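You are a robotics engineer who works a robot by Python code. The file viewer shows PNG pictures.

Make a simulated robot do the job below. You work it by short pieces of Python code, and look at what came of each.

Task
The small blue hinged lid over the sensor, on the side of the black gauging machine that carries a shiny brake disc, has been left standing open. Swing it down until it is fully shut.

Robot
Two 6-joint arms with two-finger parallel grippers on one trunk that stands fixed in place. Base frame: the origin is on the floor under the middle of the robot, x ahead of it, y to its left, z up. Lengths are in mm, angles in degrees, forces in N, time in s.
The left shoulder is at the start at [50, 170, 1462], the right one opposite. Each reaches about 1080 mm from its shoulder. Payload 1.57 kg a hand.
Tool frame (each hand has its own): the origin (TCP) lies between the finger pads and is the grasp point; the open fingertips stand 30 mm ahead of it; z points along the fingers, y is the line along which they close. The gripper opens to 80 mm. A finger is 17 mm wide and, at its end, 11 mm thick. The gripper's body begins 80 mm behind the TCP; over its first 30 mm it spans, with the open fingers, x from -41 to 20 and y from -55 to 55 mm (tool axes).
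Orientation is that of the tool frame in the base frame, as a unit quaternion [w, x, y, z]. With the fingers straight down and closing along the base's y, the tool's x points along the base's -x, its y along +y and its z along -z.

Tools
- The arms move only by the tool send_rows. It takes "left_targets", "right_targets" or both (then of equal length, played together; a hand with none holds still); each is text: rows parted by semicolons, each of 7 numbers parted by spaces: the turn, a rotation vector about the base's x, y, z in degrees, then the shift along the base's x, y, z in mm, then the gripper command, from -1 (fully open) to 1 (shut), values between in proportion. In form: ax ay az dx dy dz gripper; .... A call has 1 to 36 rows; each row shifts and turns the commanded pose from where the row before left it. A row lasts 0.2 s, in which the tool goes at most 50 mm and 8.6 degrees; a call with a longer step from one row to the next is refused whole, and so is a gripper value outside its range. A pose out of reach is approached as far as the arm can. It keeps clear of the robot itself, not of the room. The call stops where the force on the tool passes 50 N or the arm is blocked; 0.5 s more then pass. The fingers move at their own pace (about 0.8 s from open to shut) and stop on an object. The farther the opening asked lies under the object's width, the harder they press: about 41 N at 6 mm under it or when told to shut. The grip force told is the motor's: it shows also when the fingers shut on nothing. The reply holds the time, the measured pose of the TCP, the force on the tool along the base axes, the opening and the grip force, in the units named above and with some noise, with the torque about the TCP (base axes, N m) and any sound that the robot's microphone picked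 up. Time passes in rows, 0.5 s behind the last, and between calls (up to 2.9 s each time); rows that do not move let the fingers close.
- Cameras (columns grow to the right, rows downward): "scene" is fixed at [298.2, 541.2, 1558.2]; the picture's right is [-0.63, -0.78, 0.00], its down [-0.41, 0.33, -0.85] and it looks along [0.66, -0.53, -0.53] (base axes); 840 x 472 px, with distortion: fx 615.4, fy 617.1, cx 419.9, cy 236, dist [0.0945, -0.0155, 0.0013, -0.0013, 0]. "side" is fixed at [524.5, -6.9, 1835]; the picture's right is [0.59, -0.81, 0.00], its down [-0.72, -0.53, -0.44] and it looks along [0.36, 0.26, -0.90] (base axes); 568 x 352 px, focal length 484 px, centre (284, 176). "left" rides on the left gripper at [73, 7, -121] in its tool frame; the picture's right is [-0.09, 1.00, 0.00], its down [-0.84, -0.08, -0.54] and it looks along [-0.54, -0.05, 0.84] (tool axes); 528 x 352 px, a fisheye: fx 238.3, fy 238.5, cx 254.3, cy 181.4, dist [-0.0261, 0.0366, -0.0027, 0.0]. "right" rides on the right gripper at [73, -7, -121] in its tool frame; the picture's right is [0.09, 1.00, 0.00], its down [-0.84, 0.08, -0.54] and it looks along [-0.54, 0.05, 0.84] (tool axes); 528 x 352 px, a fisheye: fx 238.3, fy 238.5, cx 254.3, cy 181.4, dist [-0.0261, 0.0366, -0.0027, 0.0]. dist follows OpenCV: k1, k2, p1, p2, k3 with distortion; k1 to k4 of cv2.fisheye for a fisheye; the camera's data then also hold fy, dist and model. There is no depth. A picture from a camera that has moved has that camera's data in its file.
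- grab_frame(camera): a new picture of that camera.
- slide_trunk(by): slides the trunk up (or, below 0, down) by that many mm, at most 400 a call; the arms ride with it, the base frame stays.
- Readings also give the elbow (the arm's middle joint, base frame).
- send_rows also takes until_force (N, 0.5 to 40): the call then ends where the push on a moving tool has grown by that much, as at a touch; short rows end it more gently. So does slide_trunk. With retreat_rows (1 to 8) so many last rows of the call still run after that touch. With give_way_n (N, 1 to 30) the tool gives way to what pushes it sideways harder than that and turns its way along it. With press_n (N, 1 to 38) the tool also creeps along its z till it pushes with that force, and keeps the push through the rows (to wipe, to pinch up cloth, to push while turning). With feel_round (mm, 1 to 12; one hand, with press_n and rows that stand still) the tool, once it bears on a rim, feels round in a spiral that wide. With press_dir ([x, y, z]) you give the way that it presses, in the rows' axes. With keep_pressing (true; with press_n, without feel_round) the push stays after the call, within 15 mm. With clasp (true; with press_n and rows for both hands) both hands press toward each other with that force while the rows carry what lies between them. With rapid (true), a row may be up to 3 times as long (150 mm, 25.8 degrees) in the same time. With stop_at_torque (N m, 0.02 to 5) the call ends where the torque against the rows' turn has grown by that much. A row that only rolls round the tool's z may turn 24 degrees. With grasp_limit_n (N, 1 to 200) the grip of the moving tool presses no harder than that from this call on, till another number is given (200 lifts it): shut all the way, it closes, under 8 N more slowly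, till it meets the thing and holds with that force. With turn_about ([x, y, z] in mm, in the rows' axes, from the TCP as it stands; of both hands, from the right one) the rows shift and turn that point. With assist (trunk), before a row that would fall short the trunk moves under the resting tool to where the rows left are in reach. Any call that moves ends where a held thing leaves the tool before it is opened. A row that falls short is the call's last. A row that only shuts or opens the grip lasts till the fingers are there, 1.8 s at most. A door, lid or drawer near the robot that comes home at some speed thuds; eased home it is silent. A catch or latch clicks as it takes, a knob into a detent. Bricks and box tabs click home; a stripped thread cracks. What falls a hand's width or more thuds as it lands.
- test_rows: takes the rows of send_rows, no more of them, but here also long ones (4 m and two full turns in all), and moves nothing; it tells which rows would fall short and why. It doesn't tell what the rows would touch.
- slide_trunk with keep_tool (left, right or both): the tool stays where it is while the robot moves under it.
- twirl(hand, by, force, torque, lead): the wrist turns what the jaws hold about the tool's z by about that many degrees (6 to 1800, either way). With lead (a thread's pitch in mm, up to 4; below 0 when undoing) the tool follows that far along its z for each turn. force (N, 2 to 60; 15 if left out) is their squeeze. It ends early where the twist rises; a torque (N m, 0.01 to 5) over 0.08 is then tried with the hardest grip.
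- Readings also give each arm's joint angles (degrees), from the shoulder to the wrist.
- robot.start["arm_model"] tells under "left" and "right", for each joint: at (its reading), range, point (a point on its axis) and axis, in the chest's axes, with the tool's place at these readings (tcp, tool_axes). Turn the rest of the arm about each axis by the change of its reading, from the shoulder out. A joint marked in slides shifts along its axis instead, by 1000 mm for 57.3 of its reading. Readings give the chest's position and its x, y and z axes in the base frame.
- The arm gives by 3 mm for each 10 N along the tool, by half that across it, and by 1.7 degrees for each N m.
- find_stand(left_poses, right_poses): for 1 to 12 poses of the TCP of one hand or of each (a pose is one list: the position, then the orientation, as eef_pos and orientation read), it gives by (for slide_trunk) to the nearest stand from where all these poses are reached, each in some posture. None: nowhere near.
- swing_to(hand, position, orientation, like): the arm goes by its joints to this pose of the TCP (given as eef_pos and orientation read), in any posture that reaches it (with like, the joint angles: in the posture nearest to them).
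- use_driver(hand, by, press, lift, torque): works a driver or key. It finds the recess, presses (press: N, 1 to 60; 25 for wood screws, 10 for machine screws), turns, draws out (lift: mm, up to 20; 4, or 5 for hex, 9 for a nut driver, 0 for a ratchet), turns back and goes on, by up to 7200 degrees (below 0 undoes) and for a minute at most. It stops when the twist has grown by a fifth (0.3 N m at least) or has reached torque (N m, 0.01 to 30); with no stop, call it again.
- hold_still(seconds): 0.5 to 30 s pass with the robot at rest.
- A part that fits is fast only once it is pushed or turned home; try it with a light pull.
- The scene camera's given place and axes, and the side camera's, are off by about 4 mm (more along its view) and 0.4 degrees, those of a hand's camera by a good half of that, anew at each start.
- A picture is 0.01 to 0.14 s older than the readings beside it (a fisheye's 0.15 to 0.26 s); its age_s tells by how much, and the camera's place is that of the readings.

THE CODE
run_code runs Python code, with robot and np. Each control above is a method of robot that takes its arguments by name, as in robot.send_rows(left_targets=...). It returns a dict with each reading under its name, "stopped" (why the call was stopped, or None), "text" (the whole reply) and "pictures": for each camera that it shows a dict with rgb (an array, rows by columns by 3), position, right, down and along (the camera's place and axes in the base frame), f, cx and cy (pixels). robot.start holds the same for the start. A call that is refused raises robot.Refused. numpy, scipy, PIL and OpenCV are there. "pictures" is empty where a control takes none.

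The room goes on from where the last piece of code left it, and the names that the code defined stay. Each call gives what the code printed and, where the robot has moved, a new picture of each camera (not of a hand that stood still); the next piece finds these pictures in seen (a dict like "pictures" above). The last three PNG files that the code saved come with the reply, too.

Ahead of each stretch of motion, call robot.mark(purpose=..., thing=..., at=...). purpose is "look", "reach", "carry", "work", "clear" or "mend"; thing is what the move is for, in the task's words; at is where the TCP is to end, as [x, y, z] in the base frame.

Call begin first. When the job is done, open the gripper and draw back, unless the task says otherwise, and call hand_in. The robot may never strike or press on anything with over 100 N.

Request:
begin()

```text
The code runs in /workdir/runs/start0.
t: 0.0
left_eef_pos: [675.7, 385.7, 1239.9]
left_orientation: [0.0, 0.0, 1.0, 0.0]
left_ft_force: [-0.4, 0.5, 1.4]
left_moment: [0.01, 0.0, -0.05]
left_opening: 80.0
left_grip_force: 0.0
left_joint angles: [19.0, 0.0, 7.1, 7.8, 0.0, -90.0, -19.0]
left_elbow: [577.8, 352.0, 1460.3]
right_eef_pos: [734.4, -92.5, 1239.6]
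right_orientation: [0.0, 0.0, 1.0, 0.0]
right_ft_force: [-0.2, 0.4, 0.4]
right_moment: [0.0, -0.03, 0.04]
right_opening: 79.8
right_grip_force: 0.1
right_joint angles: [-6.4, 0.0, 7.4, 9.1, 0.0, -90.0, 6.4]
right_elbow: [636.2, -102.6, 1459.7]
trunk travel left (down, up): [-967.0, 3.0]
chest position: [2.4, 1.0, 1461.6]
chest axes: [[1.0, 0.0, -0.0015], [0.0, 1.0, -0.0004], [0.0015, 0.0004, 1.0]]
at 0 s; pictures: scene, right, left, side
```

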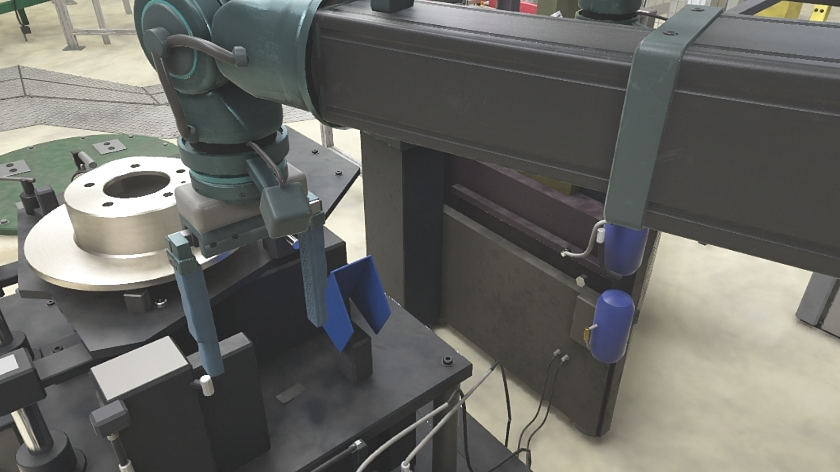

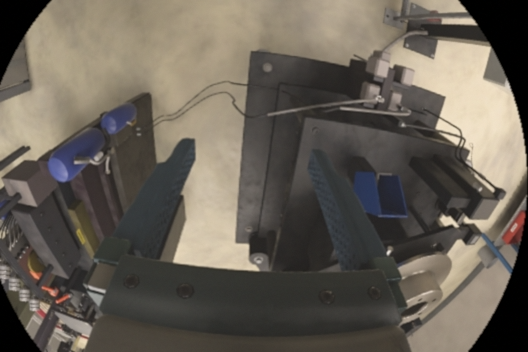

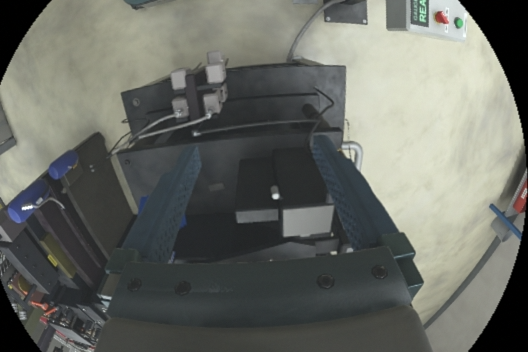

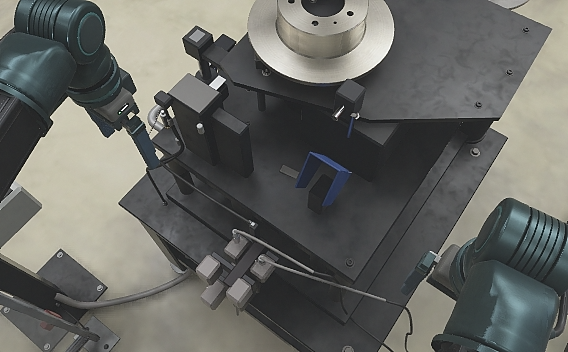

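```python
from PIL import Image
import cv2
P=robot.start['pictures']
for k,v in P.items():
    print(k,{a:(b if a!='rgb' else b.shape) for a,b in v.items()})
def crop(p,box,s,name):
    im=Image.fromarray(p['rgb']).crop(box); im=im.resize((im.width*s,im.height*s),Image.BICUBIC); im.save(name)
crop(P['scene'],(260,230,420,420),6,'a.png')
crop(P['side'],(265,135,375,225),10,'b.png')
crop(P['right'],(330,150,440,240),10,'c.png')
print(robot.start['arm_model'])
```

```text
scene {'position': array([ 298.2,  541.2, 1558.2]), 'right': array([-0.6269, -0.7791,  0.    ]), 'down': array([-0.4135,  0.3327, -0.8476]), 'along': array([ 0.6603, -0.5313, -0.5307]), 'f': 615.4, 'cx': 419.9, 'cy': 236.0, 'fy': 617.1, 'dist': array([ 0.0945, -0.0155,  0.0013, -0.0013,  0.    ]), 'model': 'radial', 'age_s': 0.045, 'rgb': (472, 840, 3)}
right {'position': array([ 661.7, -100.5, 1362.1]), 'right': array([-9.150e-02,  9.958e-01, -8.000e-04]), 'down': array([0.8382, 0.0775, 0.5398]), 'along': array([ 0.5376,  0.0488, -0.8417]), 'f': 238.3, 'cx': 254.3, 'cy': 181.4, 'fy': 238.5, 'dist': array([-0.0261,  0.0366, -0.0027,  0.    ]), 'model': 'fisheye', 'age_s': 0.193, 'rgb': (352, 528, 3)}
left {'position': array([ 603.6,  392.8, 1361.5]), 'right': array([ 9.230e-02,  9.958e-01, -7.000e-04]), 'down': array([ 0.8372, -0.0771,  0.5414]), 'along': array([ 0.5391, -0.0505, -0.8407]), 'f': 238.3, 'cx': 254.3, 'cy': 181.4, 'fy': 238.5, 'dist': array([-0.0261,  0.0366, -0.0027,  0.    ]), 'model': 'fisheye', 'age_s': 0.19, 'rgb': (352, 528, 3)}
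side {'position': array([ 524.5,   -6.9, 1835. ]), 'right': array([ 0.589 , -0.8081,  0.    ]), 'down': array([-0.7238, -0.5276, -0.4447]), 'along': array([ 0.3594,  0.2619, -0.8957]), 'f': 483.6, 'cx': 284.0, 'cy': 176.0, 'age_s': 0.032, 'rgb': (352, 568, 3)}
{'left': {'at': [19.02, 0.01, 7.1, 7.78, 0.01, -89.98, -19.02], 'range': [[-107.0, 107.0], [0.0, 0.0], [0.0, 14.0], [0.0, 14.0], [-164.0, 164.0], [-115.0, 115.0], [-172.0, 172.0]], 'point': [[47.9, 169.4, -109.1], [47.8, 169.4, 0.9], [429.6, 301.0, 1.5], [576.9, 351.8, 1.8], [576.9, 351.8, 1.8], [671.4, 384.4, 1.9], [671.5, 384.4, -63.1]], 'axis': [[-0.0015, -0.0004, 1.0], [0.0, 0.0, 0.0], [0.9454, 0.326, 0.0016], [0.9454, 0.326, 0.0016], [-0.9454, -0.326, -0.0016], [0.326, -0.9454, 0.0002], [-0.002, -0.0005, 1.0]], 'slides': [False, False, True, True, False, False, False], 'tcp': [671.8, 384.5, -218.1], 'tool_axes': [[-1.0, 0.0, -0.002], [0.0, 1.0, 0.0005], [0.002, 0.0005, -1.0]]}, 'right': {'at': [-6.37, 0.01, 7.37, 9.09, -0.01, -89.97, 6.37], 'range': [[-107.0, 107.0], [0.0, 0.0], [0.0, 14.0], [0.0, 14.0], [-164.0, 164.0], [-115.0, 115.0], [-172.0, 172.0]], 'point': [[47.9, -170.6, -109.3], [47.8, -170.6, 0.7], [453.9, -125.3, 1.4], [631.5, -105.4, 1.6], [631.5, -105.4, 1.6], [730.9, -94.3, 1.8], [731.0, -94.3, -63.2]], 'axis': [[0.0015, 0.0004, -1.0], [0.0, 0.0, 0.0], [0.9938, 0.111, 0.0016], [0.9938, 0.111, 0.0016], [0.9938, 0.111, 0.0016], [0.111, -0.9938, -0.0002], [0.002, 0.0004, -1.0]], 'slides': [False, False, True, True, False, False, False], 'tcp': [731.3, -94.3, -218.2], 'tool_axes': [[-1.0, 0.0, -0.002], [0.0, 1.0, 0.0004], [0.002, 0.0004, -1.0]]}}
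at 0 s; pictures: a.png, b.png, c.png
```

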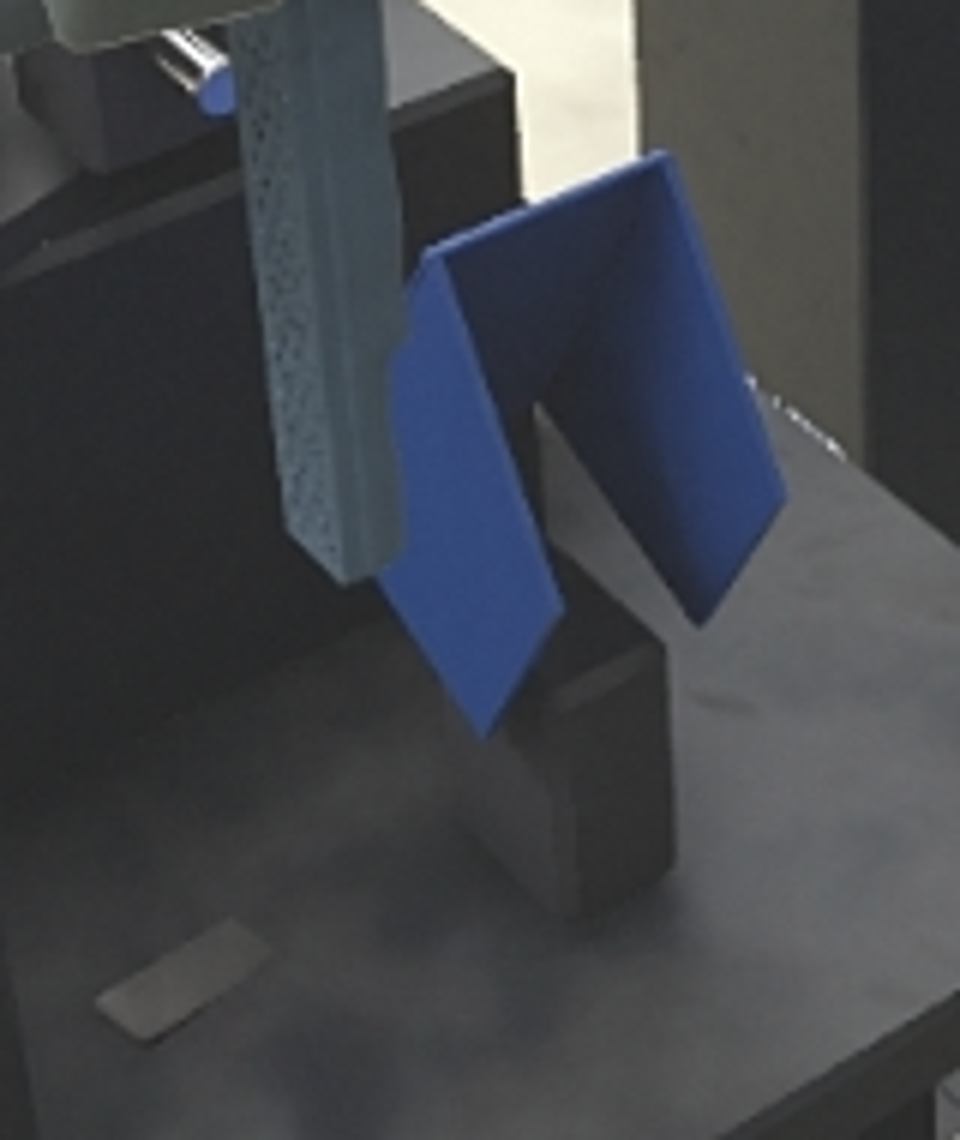

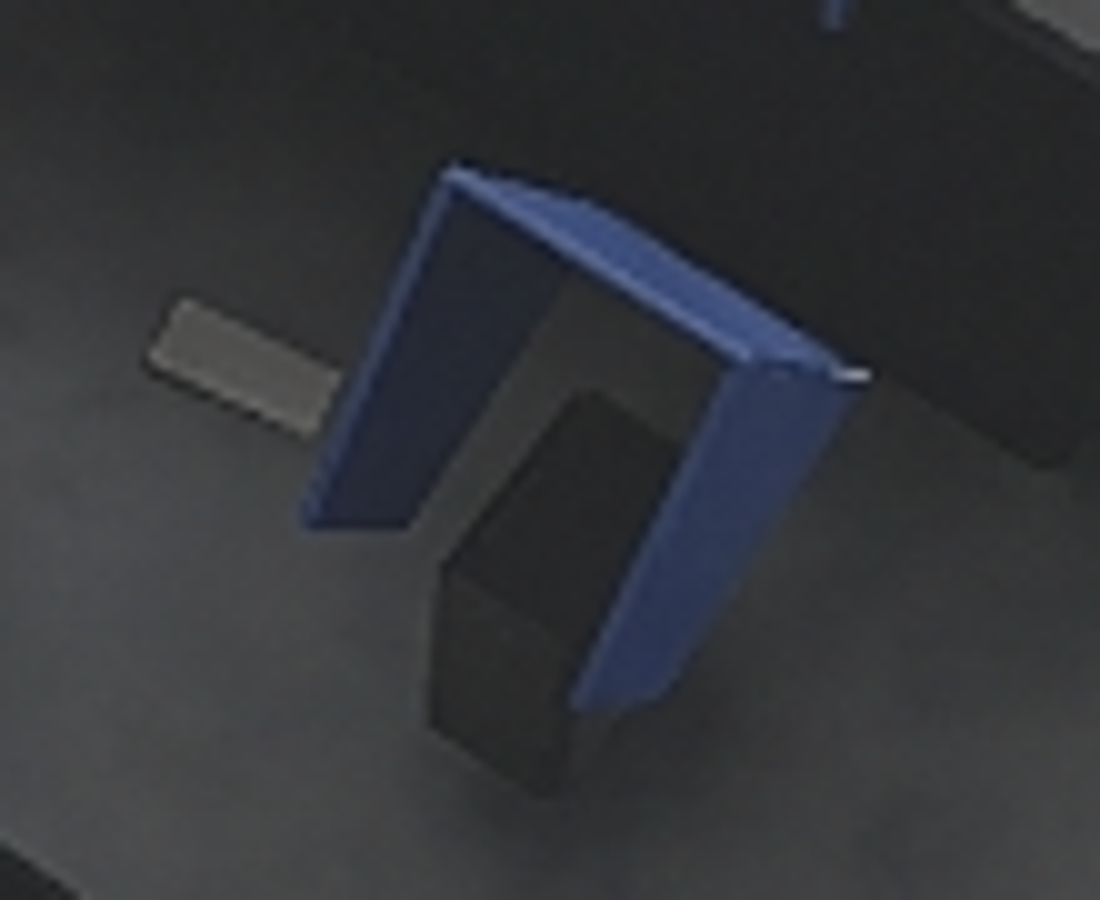

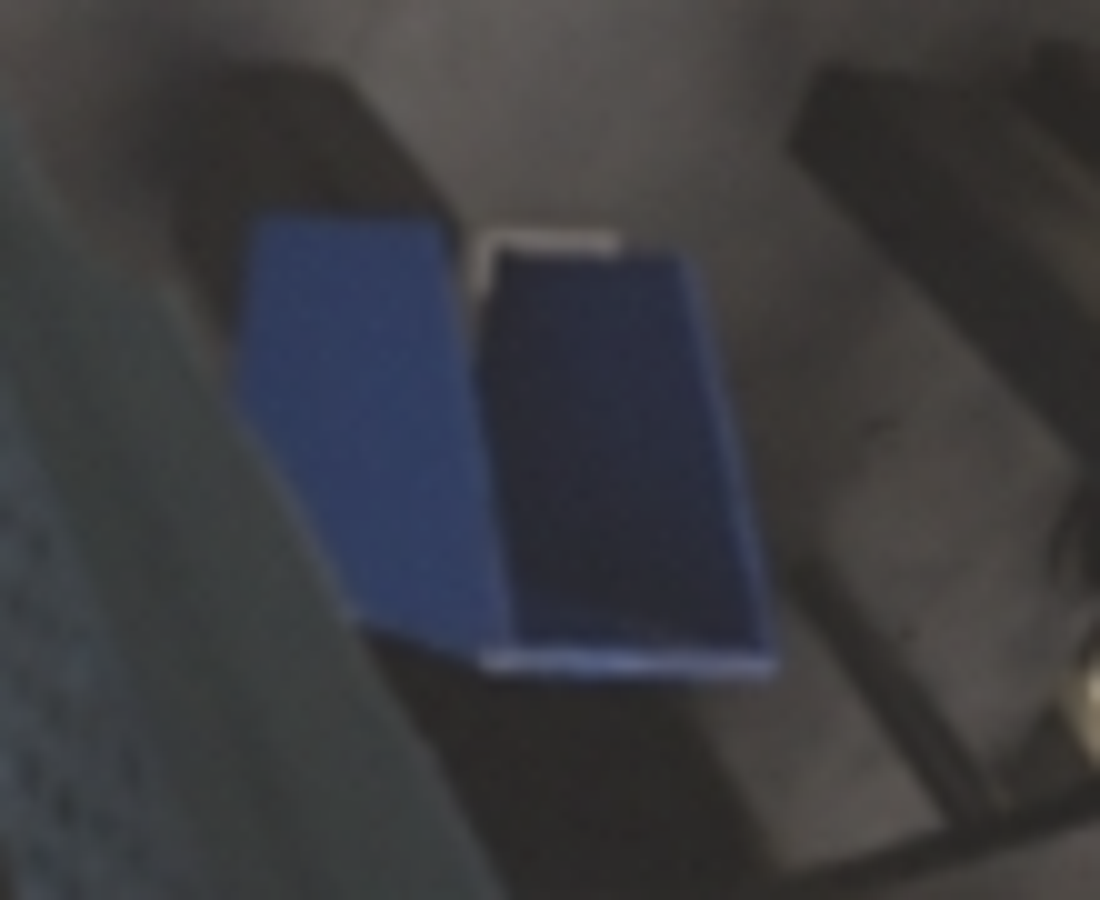

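```python
def ray(p,u,v):
    K=np.array([[p['f'],0,p['cx']],[0,p.get('fy',p['f']),p['cy']],[0,0,1]])
    pt=np.array([[[u,v]]],float)
    if p.get('model')=='fisheye': x=cv2.fisheye.undistortPoints(pt,K,np.array(p['dist']))[0,0]
    elif 'dist' in p: x=cv2.undistortPoints(pt,K,np.array(p['dist']))[0,0]
    else: x=np.array([(u-p['cx'])/p['f'],(v-p['cy'])/p['f']])
    d=x[0]*p['right']+x[1]*p['down']+p['along']
    return np.array(p['position']),d/np.linalg.norm(d)
def proj(p,X):
    X=np.atleast_2d(X).astype(float)-p['position']
    c=np.stack([X@p['right'],X@p['down'],X@p['along']],1)
    K=np.array([[p['f'],0,p['cx']],[0,p.get('fy',p['f']),p['cy']],[0,0,1]])
    if p.get('model')=='fisheye': return cv2.fisheye.projectPoints(c[None],np.zeros(3),np.zeros(3),K,np.array(p['dist']))[0][0]
    return cv2.projectPoints(c,np.zeros(3),np.zeros(3),K,np.array(p.get('dist',np.zeros(5))))[0][:,0]
def tri(obs):
    A=np.zeros((3,3));b=np.zeros(3);R=[]
    for p,u,v in obs:
        o,d=ray(p,u,v);M=np.eye(3)-np.outer(d,d);A+=M;b+=M@o;R.append((o,M))
    X=np.linalg.solve(A,b)
    return X.round(1),[round(float(np.linalg.norm(M@(X-o))),1) for o,M in R]
sc=lambda x,y:(P['scene'],260+(x+.5)/6-.5,230+(y+.5)/6-.5)
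sd=lambda x,y:(P['side'],265+(x+.5)/10-.5,135+(y+.5)/10-.5)
rt=lambda x,y:(P['right'],330+(x+.5)/10-.5,150+(y+.5)/10-.5)
print('top L',tri([sc(428,250),sd(447,168),rt(778,672)]))
print('top R',tri([sc(668,150),sd(752,358),rt(490,668)]))
print('cheek L front low',tri([sc(562,608),sd(303,522),rt(692,255)]))
print('cheek R front low',tri([sc(787,495),sd(580,708),rt(432,218)]))
print('cheek L back low',tri([sc(483,740),sd(405,528),rt(497,255)]))
print('cheek R back low',tri([sc(702,628),sd(665,695),rt(255,215)]))
print('post top front R',tri([sc(667,645),sd(575,655)]))
print('post top front L',tri([sc(560,700),sd(442,570)]))
print('post bottom front L',tri([sc(570,920),sd(430,725)]))
print('post bottom front R',tri([sc(677,865),sd(550,800)]))
def enh(p,box,s,name,g=0.5):
    im=Image.fromarray((255*(p['rgb']/255.)**g).astype(np.uint8)).crop(box); im=im.resize((im.width*s,im.height*s),Image.BICUBIC); im.save(name)
enh(P['scene'],(150,130,480,472),3,'a.png')
enh(P['side'],(200,60,450,300),4,'b.png')
enh(P['left'],(100,130,280,280),6,'c.png')
```

```text
top L (array([ 895.9,  209.3, 1079. ]), [3.2, 2.9, 1.3])
top R (array([ 898.1,  143.4, 1076.5]), [3.2, 2.4, 0.8])
cheek L front low (array([ 851.3,  208.2, 1004.7]), [3.2, 2.3, 2.9])
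cheek R front low (array([ 851.6,  144.2, 1003.1]), [4.3, 1.9, 3.6])
cheek L back low (array([890.8, 208.6, 937.3]), [3.7, 3.3, 1.6])
cheek R back low (array([890.5, 144. , 935.8]), [4.3, 1.9, 3.5])
post top front R (array([884.3, 160.9, 946. ]), [1.8, 1.8])
post top front L (array([883.5, 192.8, 947. ]), [1.7, 1.7])
post bottom front L (array([883.9, 192. , 872.1]), [3.9, 3.9])
post bottom front R (array([883.8, 160.6, 872.1]), [2.8, 2.8])
at 0 s; pictures: a.png, b.png, c.png
```

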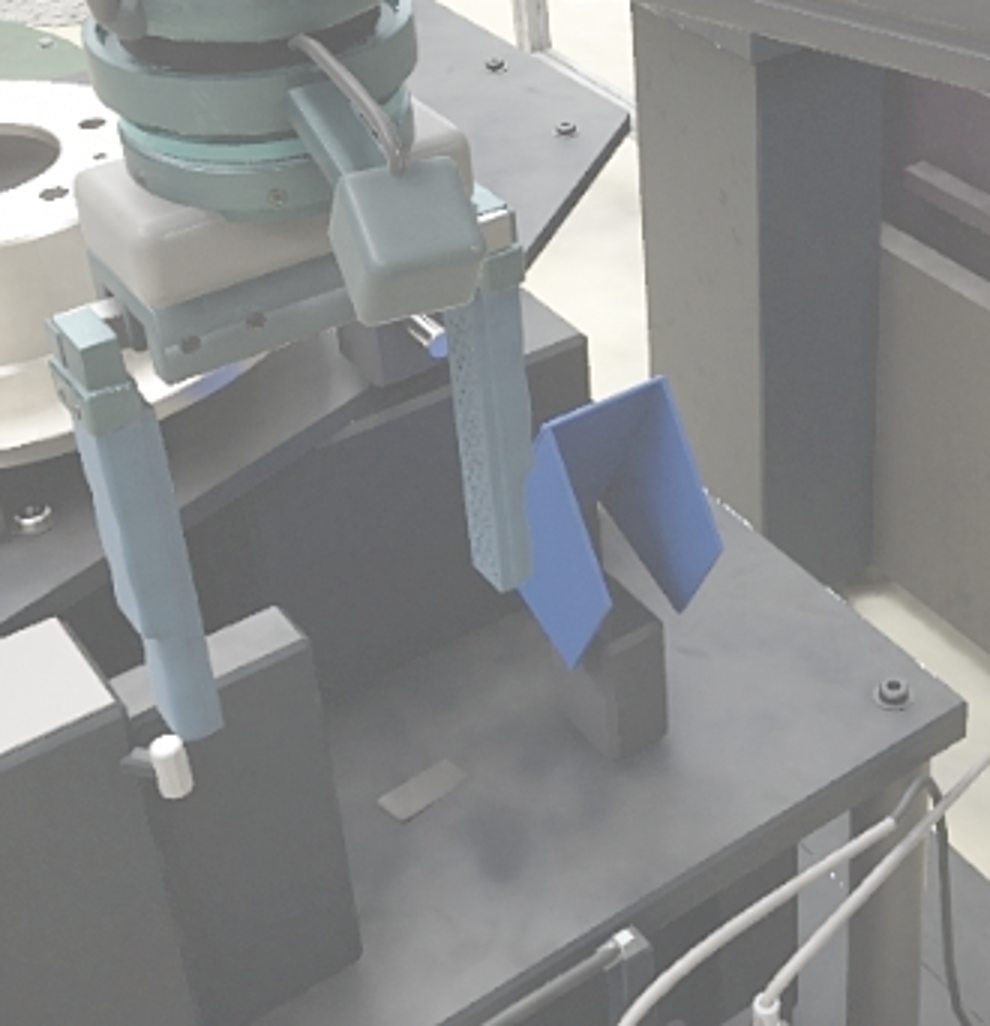

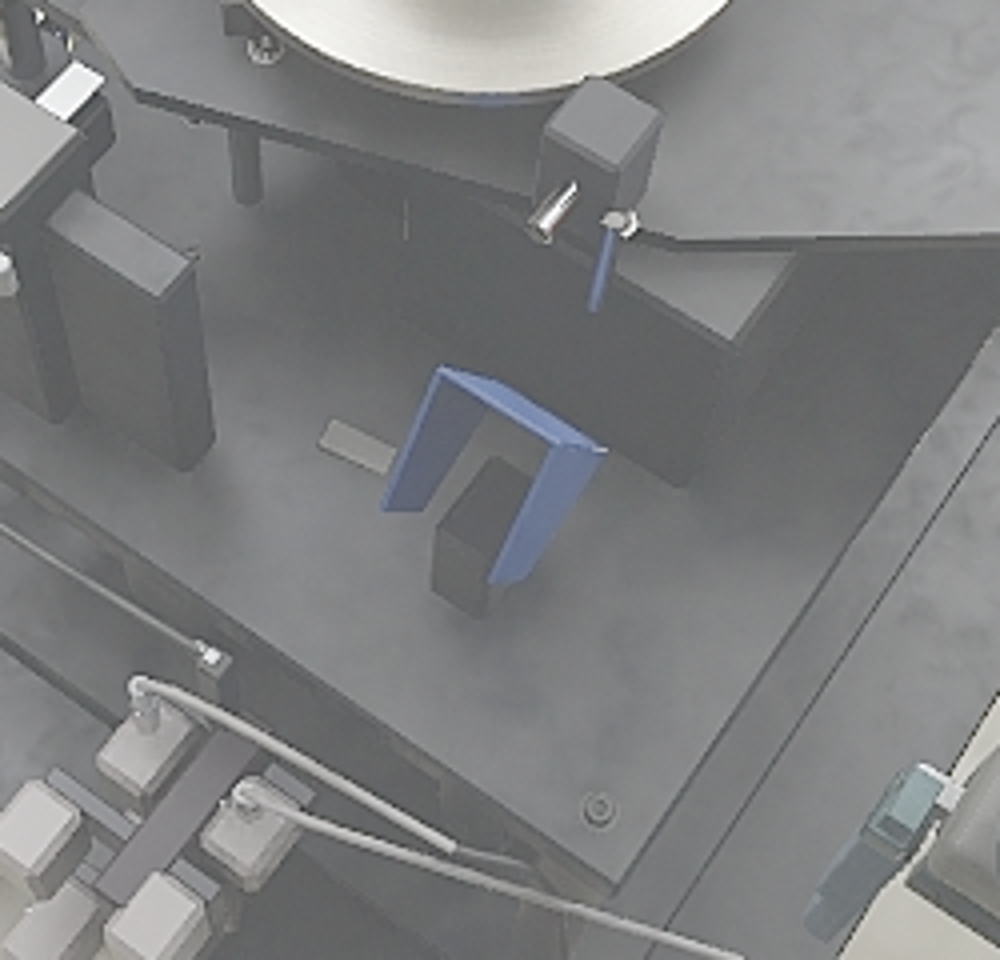

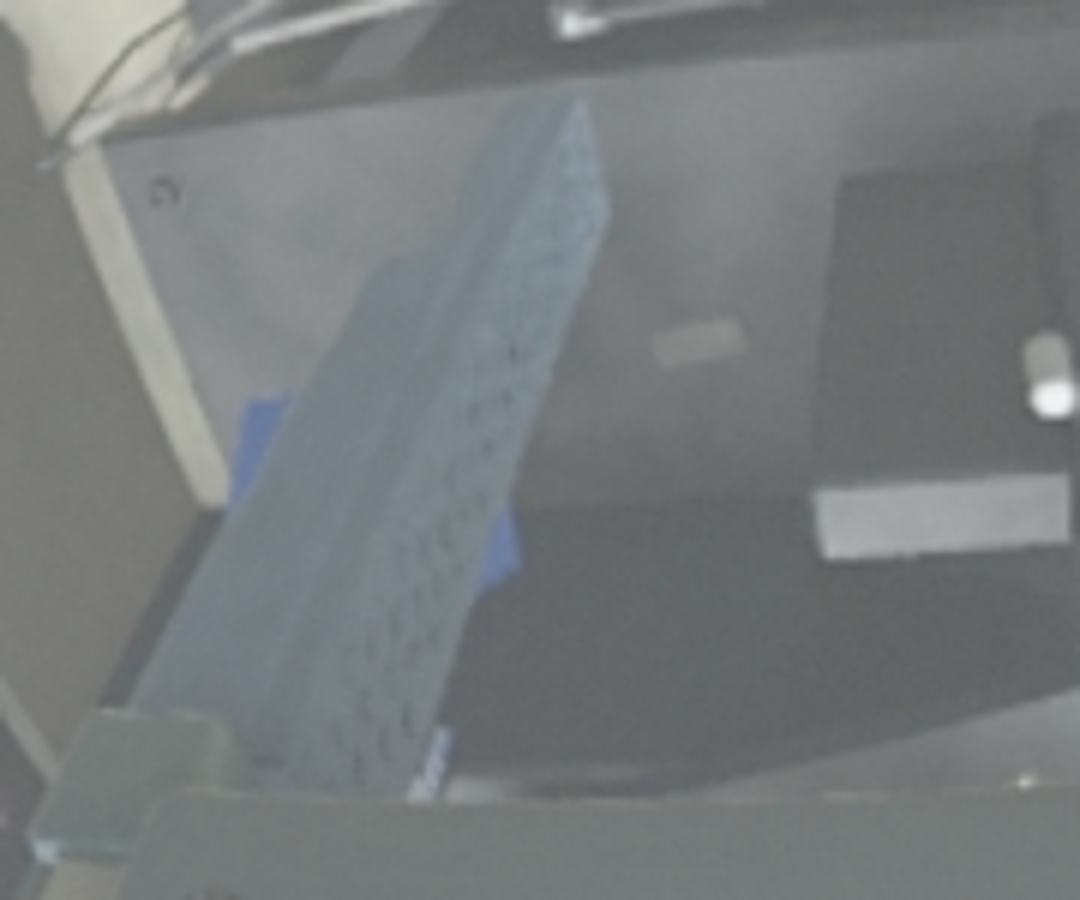

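```python
def onp(o,ax,val):
    a,d=ray(*o); return (a+d*(val-a[ax])/d[ax]).round(1)
for n,o,y in [('sd topR',sd(752,358),143.5),('sd R2',sd(835,362),143.5),('sd R3',sd(868,375),143.5),('sd Rbacklow',sd(665,695),143.5),('sd Rfrontlow',sd(580,708),143.5),('sd L2',sd(590,200),209),('sd topL',sd(447,168),209),
  ('sc R inner',sc(540,402),146),('sc topR',sc(668,150),143.5),('sc L',sc(405,290),209),('sc L',sc(378,578),209),('rt',rt(355,625),143.5),('rt',rt(238,385),143.5),('rt',rt(255,215),143.5),('rt',rt(432,218),143.5),('rt',rt(490,668),143.5)]:
    print(n,onp(o,1,y))
sc2=lambda x,y:(P['scene'],150+(x+.5)/3-.5,130+(y+.5)/3-.5)
sd2=lambda x,y:(P['side'],200+(x+.5)/4-.5,60+(y+.5)/4-.5)
print('wall top corner',tri([sc2(585,338),sd2(733,345)]))
print('table corner',tri([sc2(965,703),sd2(615,885)]))
print('bolt',tri([sc2(892,688),sd2(600,808)]))
print('pin',tri([sc2(440,345),sd2(540,232)]), tri([sc2(440,345),sd2(595,308)]))
print('block',tri([sc2(310,640),sd2(160,295)]))
print('wall bottom',onp(sd2(683,487),2,872))
fr=[robot.grab_frame(camera=c) for c in ['side']]
print(fr[0].keys())
```

```text
sd topR [ 899.2  143.5 1069.3]
sd R2 [ 941.5  143.5 1000.7]
sd R3 [962.3 143.5 961.9]
sd Rbacklow [893.6 143.5 927.2]
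sd Rfrontlow [853.9 143.5 996.3]
sd L2 [957.5 209.  972.3]
sd topL [ 898.4  209.  1070.7]
sc R inner [964.5 146.  966.6]
sc topR [ 902.3  143.5 1076.7]
sc L [ 914.4  209.  1059.4]
sc L [942.2 209.  956.1]
rt [ 924.8  143.5 1030.8]
rt [920.3 143.5 952.8]
rt [887.  143.5 935. ]
rt [ 847.8  143.5 1002.6]
rt [ 898.1  143.5 1075.4]
wall top corner (array([1015.2,  115.2, 1027.7]), [2.6, 2.6])
table corner (array([806.3,  25.1, 868.9]), [2.6, 2.6])
bolt (array([833.4,  52.4, 875.4]), [2.7, 2.7])
pin (array([ 984.8,  212. , 1077.6]), [3.0, 3.0]) (array([ 998. ,  188.7, 1050.7]), [22.0, 22.0])
block (array([ 862.2,  342.9, 1053.7]), [1.1, 1.1])
wall bottom [1012.7  112.5  872. ]
dict_keys(['stopped', 'text', 'taken', 'pictures'])
at 0 s; pictures: none, as the robot has not moved
```

```python
def avg(c,n=8):
    fs=[robot.grab_frame(camera=c)['pictures'][c] for _ in range(n)]
    p=dict(fs[0]); p['rgb']=np.mean([f['rgb'] for f in fs],0); return p
A={c:avg(c) for c in ['scene','side','right']}
def enh2(p,box,s,name,lo=20,hi=110):
    a=np.clip((p['rgb']-lo)/(hi-lo),0,1)**0.7
    im=Image.fromarray((255*a).astype(np.uint8)).crop(box); im=im.resize((im.width*s,im.height*s),Image.BICUBIC); im.save(name)
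enh2(A['scene'],(260,200,420,400),6,'a.png')
enh2(A['side'],(265,70,405,225),7,'b.png')
enh2(A['right'],(330,140,500,290),7,'c.png')
print(robot.test_rows(left_targets="0 0 0 230 -210 -90 1; 0 0 0 14 0 -55 1; 0 0 0 -40 0 -45 1; 0 0 0 -16 0 -58 1")['text'])
print(robot.test_rows(left_targets="0 0 0 244 -210 0 1")['text'])
print(robot.find_stand(left_poses=[[920,176,1095,0,0,1,0],[862,176,992,0,0,1,0]]))
```

```text
left hand would fall short: row 1, 2, 3, 4 (row 1: the arm can't take that pose from this posture; short by 320.0 mm and 0.0 degrees; no clear posture reaches the last pose from here; with assist the robot looks for a place from which the rows are in reach)
every row is in reach
{'stopped': None, 'text': 'by: None', 'by': None, 'pictures': {}}
at 0 s; pictures: scene, side, a.png, b.png, c.png
```

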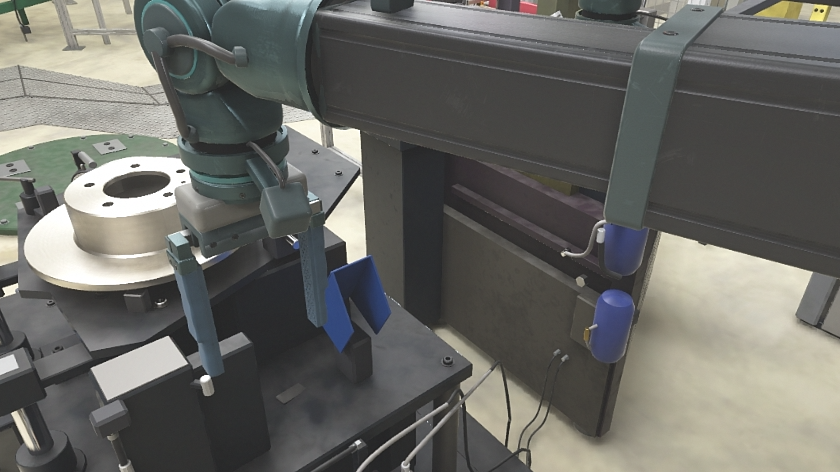

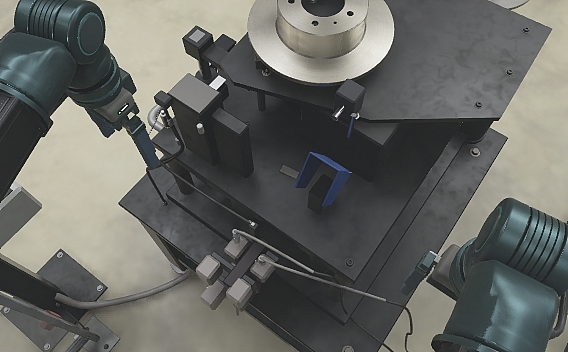

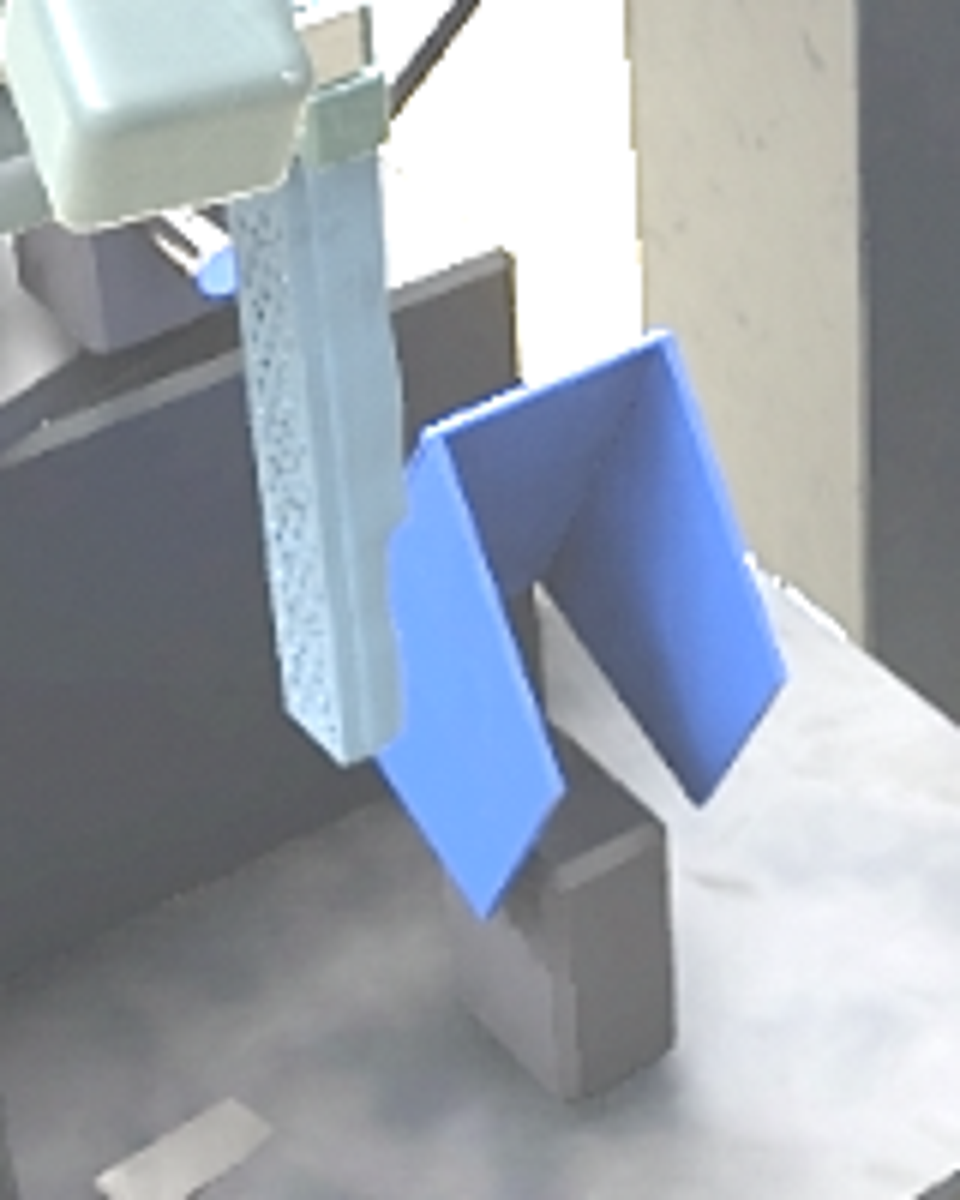

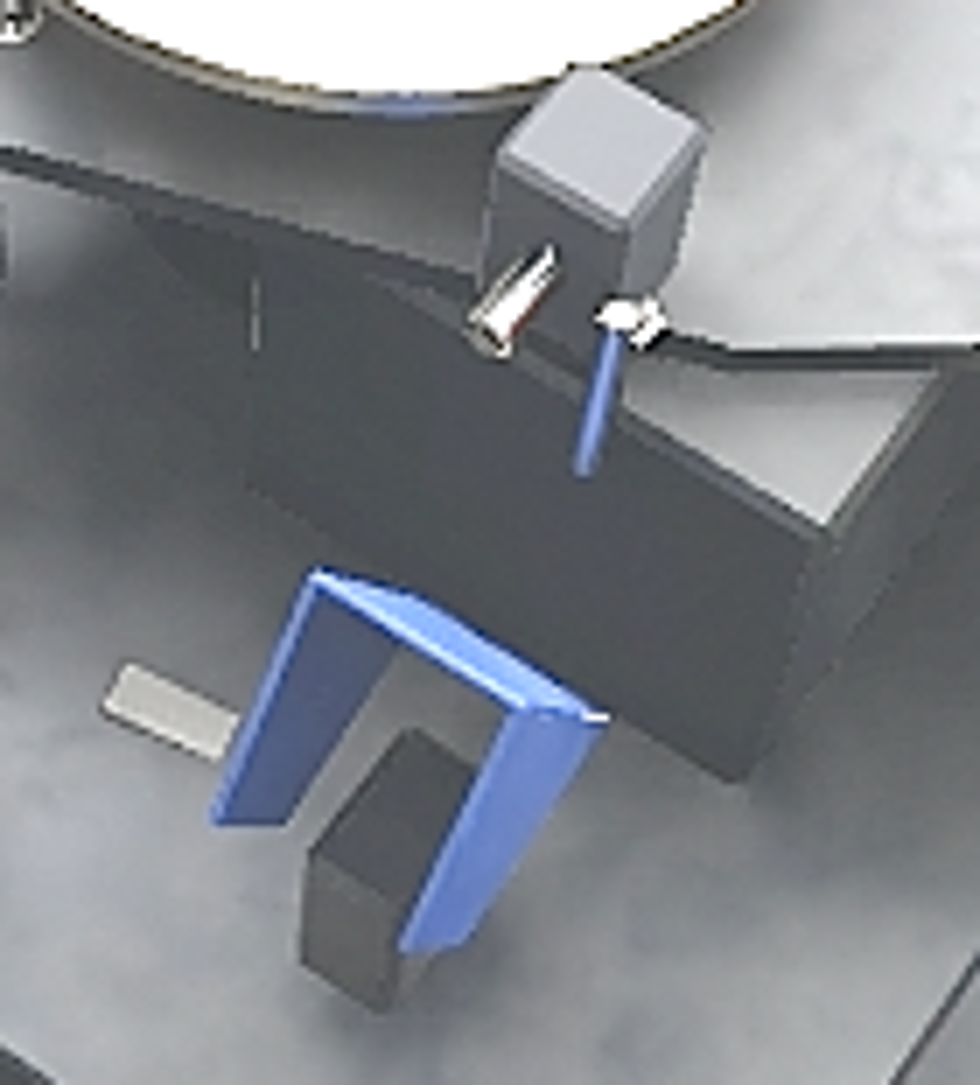

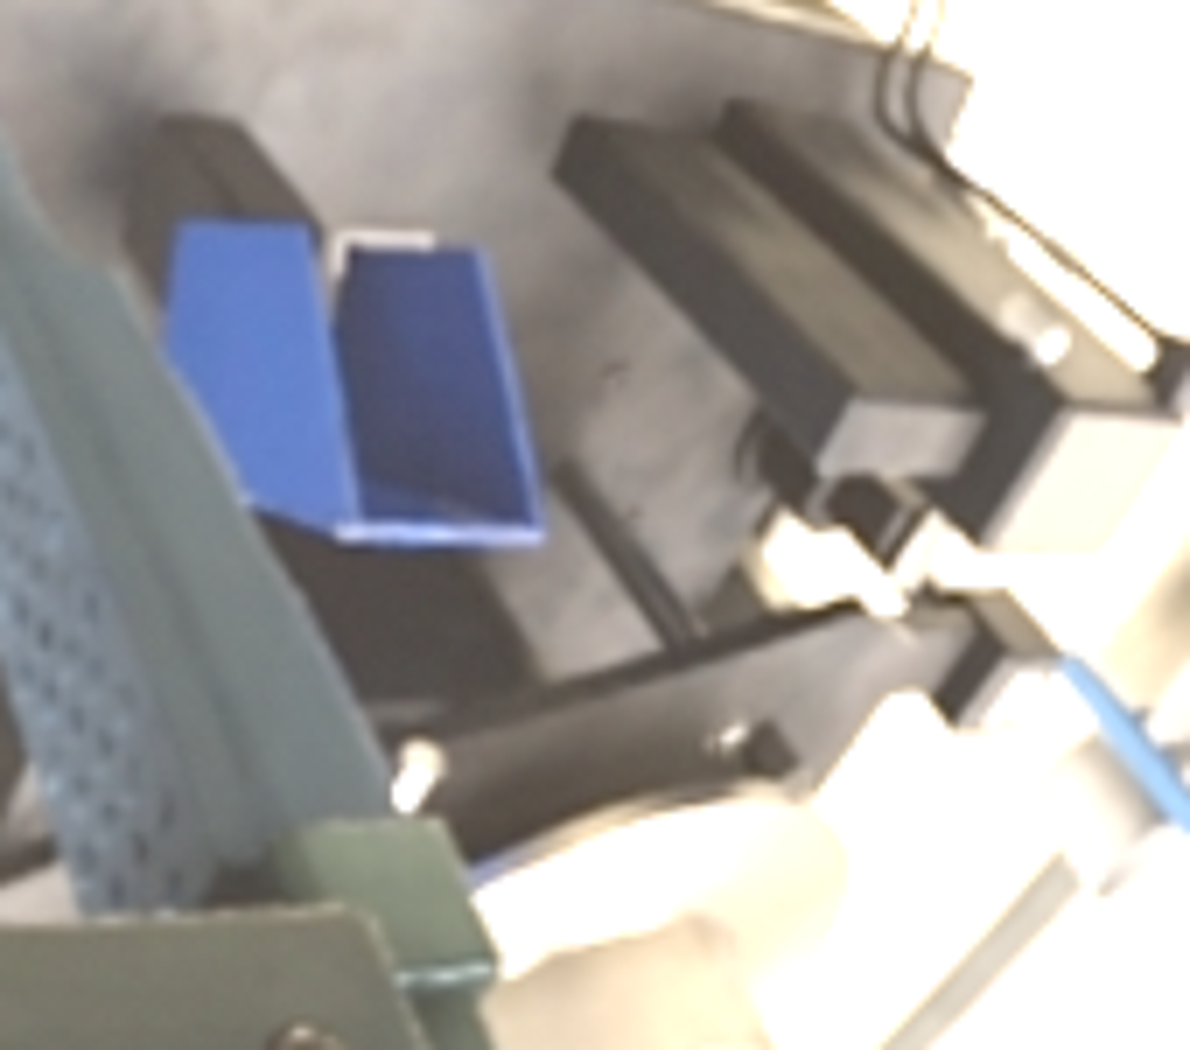

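```python
for dz in [-5,-10,-20,-30,-40,-50,-60,-80]:
    print(dz,robot.test_rows(left_targets=f"0 0 0 230 -210 0 1; 0 0 0 0 0 {dz} 1")['text'])
print(robot.find_stand(left_poses=[[920,176,1095,0,0,1,0]]))
print(robot.find_stand(left_poses=[[862,176,992,0,0,1,0]]))
from scipy.spatial.transform import Rotation as Rt
for a in [30,45,55]:
    print(a,robot.test_rows(left_targets=f"0 {-a} 0 230 -210 {220*(1-np.cos(np.radians(a))):.1f} 1")['text'])
lf=lambda x,y:(P['left'],x,y)
print('panel corner', tri([lf(388,28),(P['side'],42,204)]), tri([lf(410,30),(P['side'],20,187)]))
print('valve',tri([lf(216,73),(P['side'],213,293)]),tri([lf(211,100),(P['side'],236,247)]))
print('cable',tri([(P['right'],268,114),(P['side'],386,300),(P['scene'],497,362)]))
print('cyl',tri([(P['right'],118,117),(P['scene'],611,325)]),tri([(P['right'],75,153),(P['scene'],624,240)]))
print('white pin',tri([lf(275,196),(P['side'],200,126),(P['scene'],206,379)]))
```

```text
-5 left hand would fall short: row 2 (row 2: joint 3 at its end (1 is at the shoulder); short by 6.0 mm and 0.0 degrees; no clear posture reaches the last pose from here; with assist the robot looks for a place from which the rows are in reach)
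-10 left hand would fall short: row 2 (row 2: joint 3 at its end (1 is at the shoulder); short by 11.0 mm and 0.0 degrees; no clear posture reaches the last pose from here; with assist the robot looks for a place from which the rows are in reach)
-20 left hand would fall short: row 2 (row 2: joint 3 at its end (1 is at the shoulder); short by 20.0 mm and 0.0 degrees; no clear posture reaches the last pose from here; with assist the robot looks for a place from which the rows are in reach)
-30 left hand would fall short: row 2 (row 2: joint 3 at its end (1 is at the shoulder); short by 30.0 mm and 0.0 degrees; no clear posture reaches the last pose from here; with assist the robot looks for a place from which the rows are in reach)
-40 left hand would fall short: row 2 (row 2: joint 3 at its end (1 is at the shoulder); short by 40.0 mm and 0.0 degrees; no clear posture reaches the last pose from here; with assist the robot looks for a place from which the rows are in reach)
-50 left hand would fall short: row 2 (row 2: joint 3 at its end (1 is at the shoulder); short by 50.0 mm and 0.0 degrees; the last pose is in reach with the trunk moved by -50.0 mm; with assist the robot looks for a place from which the rows are in reach)
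-60 left hand would fall short: row 2 (row 2: joint 3 at its end (1 is at the shoulder); short by 60.0 mm and 0.0 degrees; no clear posture reaches the last pose from here; with assist the robot looks for a place from which the rows are in reach)
-80 left hand would fall short: row 2 (row 2: joint 3 at its end (1 is at the shoulder); short by 80.0 mm and 0.0 degrees; no clear posture reaches the last pose from here; with assist the robot looks for a place from which the rows are in reach)
{'stopped': None, 'text': 'by: None', 'by': None, 'pictures': {}}
{'stopped': None, 'text': 'by: None', 'by': None, 'pictures': {}}
30 left hand would fall short: row 1 (row 1: the arm can't take that pose from this posture; short by 291.0 mm and 28.0 degrees; another posture of the arm reaches the last pose; with assist the robot looks for a place from which the rows are in reach)
45 left hand would fall short: row 1 (row 1: the arm can't take that pose from this posture; short by 307.0 mm and 44.0 degrees; another posture of the arm reaches the last pose; with assist the robot looks for a place from which the rows are in reach)
55 left hand would fall short: row 1 (row 1: the arm can't take that pose from this posture; short by 321.0 mm and 54.0 degrees; another posture of the arm reaches the last pose; with assist the robot looks for a place from which the rows are in reach)
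panel corner (array([549.8, 763.2, 723.8]), [3.6, 3.6]) (array([548.9, 806.1, 772.5]), [2.1, 2.1])
valve (array([652. , 280.8, 695.2]), [16.3, 16.3]) (array([727.9, 277.1, 802. ]), [5.7, 5.7])
cable (array([823.3, -52.2, 814.9]), [4.0, 2.4, 1.6])
cyl (array([ 955.9, -642.7,  496.9]), [9.4, 9.4]) (array([1053.6, -792. ,  652.4]), [9.8, 9.8])
white pin (array([ 827.1,  408.3, 1063.5]), [4.3, 1.1, 5.0])
at 0 s; pictures: scene, side
```

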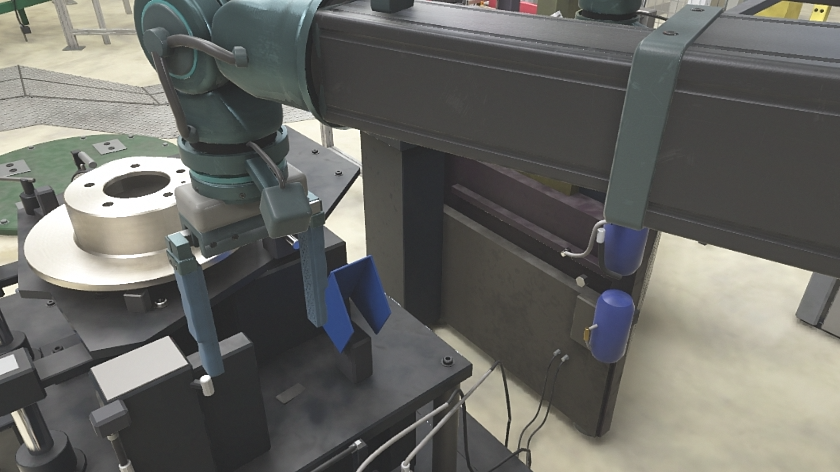

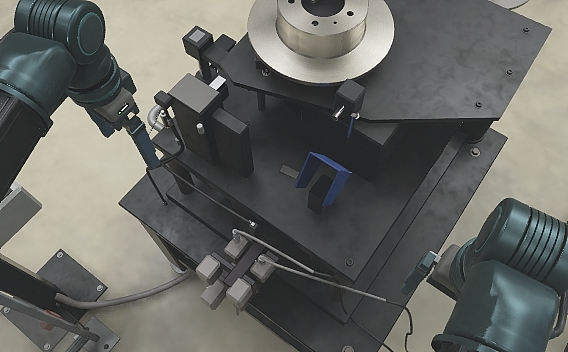

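```python
def fmt(rows): return '; '.join(' '.join(f'{v:.3f}' for v in r) for r in rows)
dvec=lambda a:np.array([np.sin(np.radians(a)),0,-np.cos(np.radians(a))])
xvec=lambda a:np.array([-np.cos(np.radians(a)),0,-np.sin(np.radians(a))])
p0=np.array(robot.start['left_eef_pos']); zw0=p0[2]+220
a0=62.5
T=np.array([902,176,0])-10*dvec(a0)-8.5*xvec(a0)
n=12; rows=[]; pp=p0.copy(); ap=0
for i in range(1,n+1):
    t=i/n; s=t*t*(3-2*t); a=a0*s
    p=p0+(T-p0)*s; p[2]=zw0-220*np.cos(np.radians(a))
    rows.append([0,-(a-ap),0,*(p-pp),1]); pp=p; ap=a
tr=robot.test_rows(left_targets=fmt(rows))['text']; print(tr,pp)
if 'every row' in tr:
    robot.mark(purpose='reach',thing='small blue hinged lid',at=[float(v) for v in pp])
    r=robot.send_rows(left_targets=fmt(rows)); print(r['text'])
```

```text
every row is in reach [ 897.05475488  176.         1358.31530509]
t: 3.0
left_eef_pos: [894.8, 175.8, 1360.3]
left_orientation: [0.519, 0.001, 0.855, -0.001]
left_ft_force: [0.2, -0.2, -0.7]
left_moment: [0.0, -0.01, -0.06]
left_opening: 0.1
left_grip_force: 32.0
left_joint angles: [0.5, 0.0, 6.8, 7.4, 1.0, -27.3, -1.1]
left_elbow: [600.2, 175.4, 1462.3]
right_eef_pos: [734.1, -92.5, 1239.6]
right_orientation: [0.0, 0.0, 1.0, 0.0]
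right_ft_force: [0.7, -0.2, 0.7]
right_moment: [-0.02, 0.02, 0.0]
right_opening: 79.8
right_grip_force: 0.1
right_joint angles: [-6.4, 0.0, 7.4, 9.1, 0.0, -90.0, 6.4]
right_elbow: [631.2, -103.0, 1461.6]
left joints allow a turn about the tool's z of: [170.0, -170.0]
trunk travel left (down, up): [-967.0, 3.0]
chest position: [2.5, 0.6, 1461.6]
chest axes: [[1.0, 0.0, -0.0016], [0.0, 1.0, -0.0001], [0.0016, 0.0001, 1.0]]
at 3 s; pictures: scene, left, side
```

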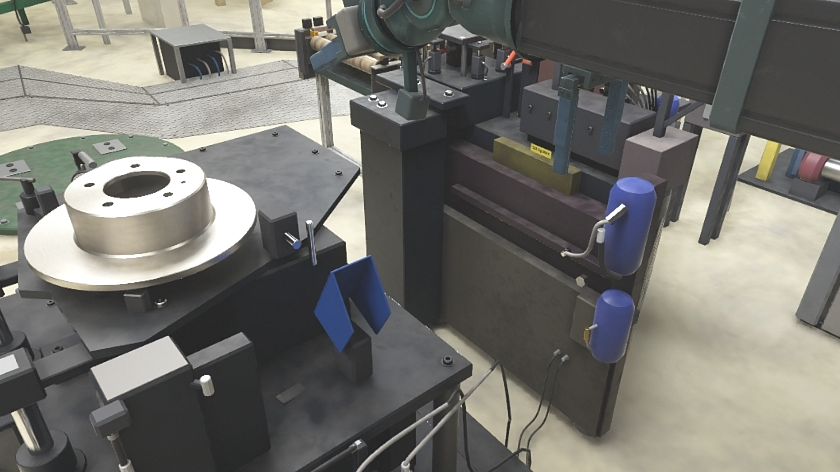

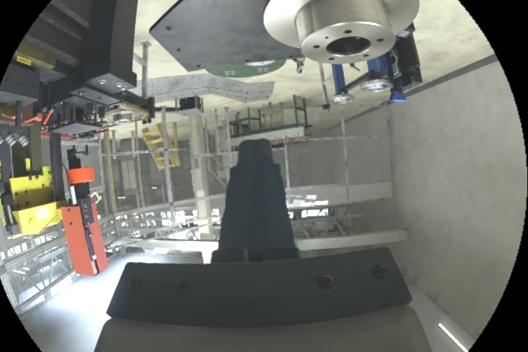

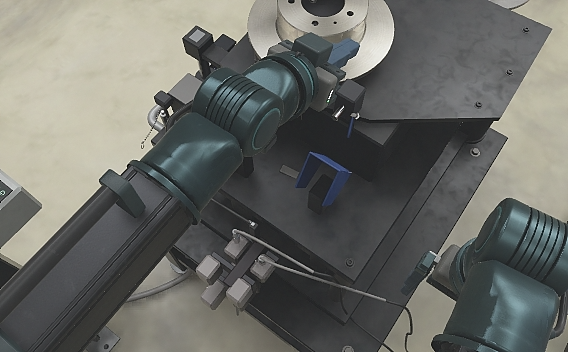

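```python
from PIL import ImageDraw
S=dict(seen)
def tool(r,h='left'):
    q=r[h+'_orientation']; return np.array(r[h+'_eef_pos']),Rt.from_quat([q[1],q[2],q[3],q[0]]).as_matrix()
def over(p,box,s,name,pts,g=0.7):
    im=Image.fromarray((255*(p['rgb']/255.)**g).astype(np.uint8)).crop(box); im=im.resize((im.width*s,im.height*s),Image.BICUBIC)
    d=ImageDraw.Draw(im)
    if len(pts):
      for u,v in proj(p,np.array(pts)):
        x=(u-box[0]+.5)*s;y=(v-box[1]+.5)*s; d.ellipse([x-3,y-3,x+3,y+3],outline='red')
    im.save(name)
p,R=tool(r)
tips=[p+R@np.array([x,y,30]) for x in(-8.5,8.5) for y in (-11,11)]
over(S['scene'],(290,10,390,90),8,'a.png',tips)
over(S['side'],(300,20,390,150),8,'b.png',tips)
over(S['scene'],(280,210,410,390),6,'c.png',[])
print('hinge L',tri([(S['scene'],313.5,312),sd(590,200)]))
print('rod',tri([(S['scene'],309,222),(S['side'],353,115)]),tri([(S['scene'],314,264),(S['side'],348,137.5)]))
```

```text
hinge L (array([960. , 210.6, 970.8]), [1.9, 1.9])
rod (array([ 996.7,  182.2, 1098.5]), [3.1, 3.1]) (array([ 994.8,  181.5, 1024.7]), [4.3, 4.3])
at 3 s; pictures: a.png, b.png, c.png
```

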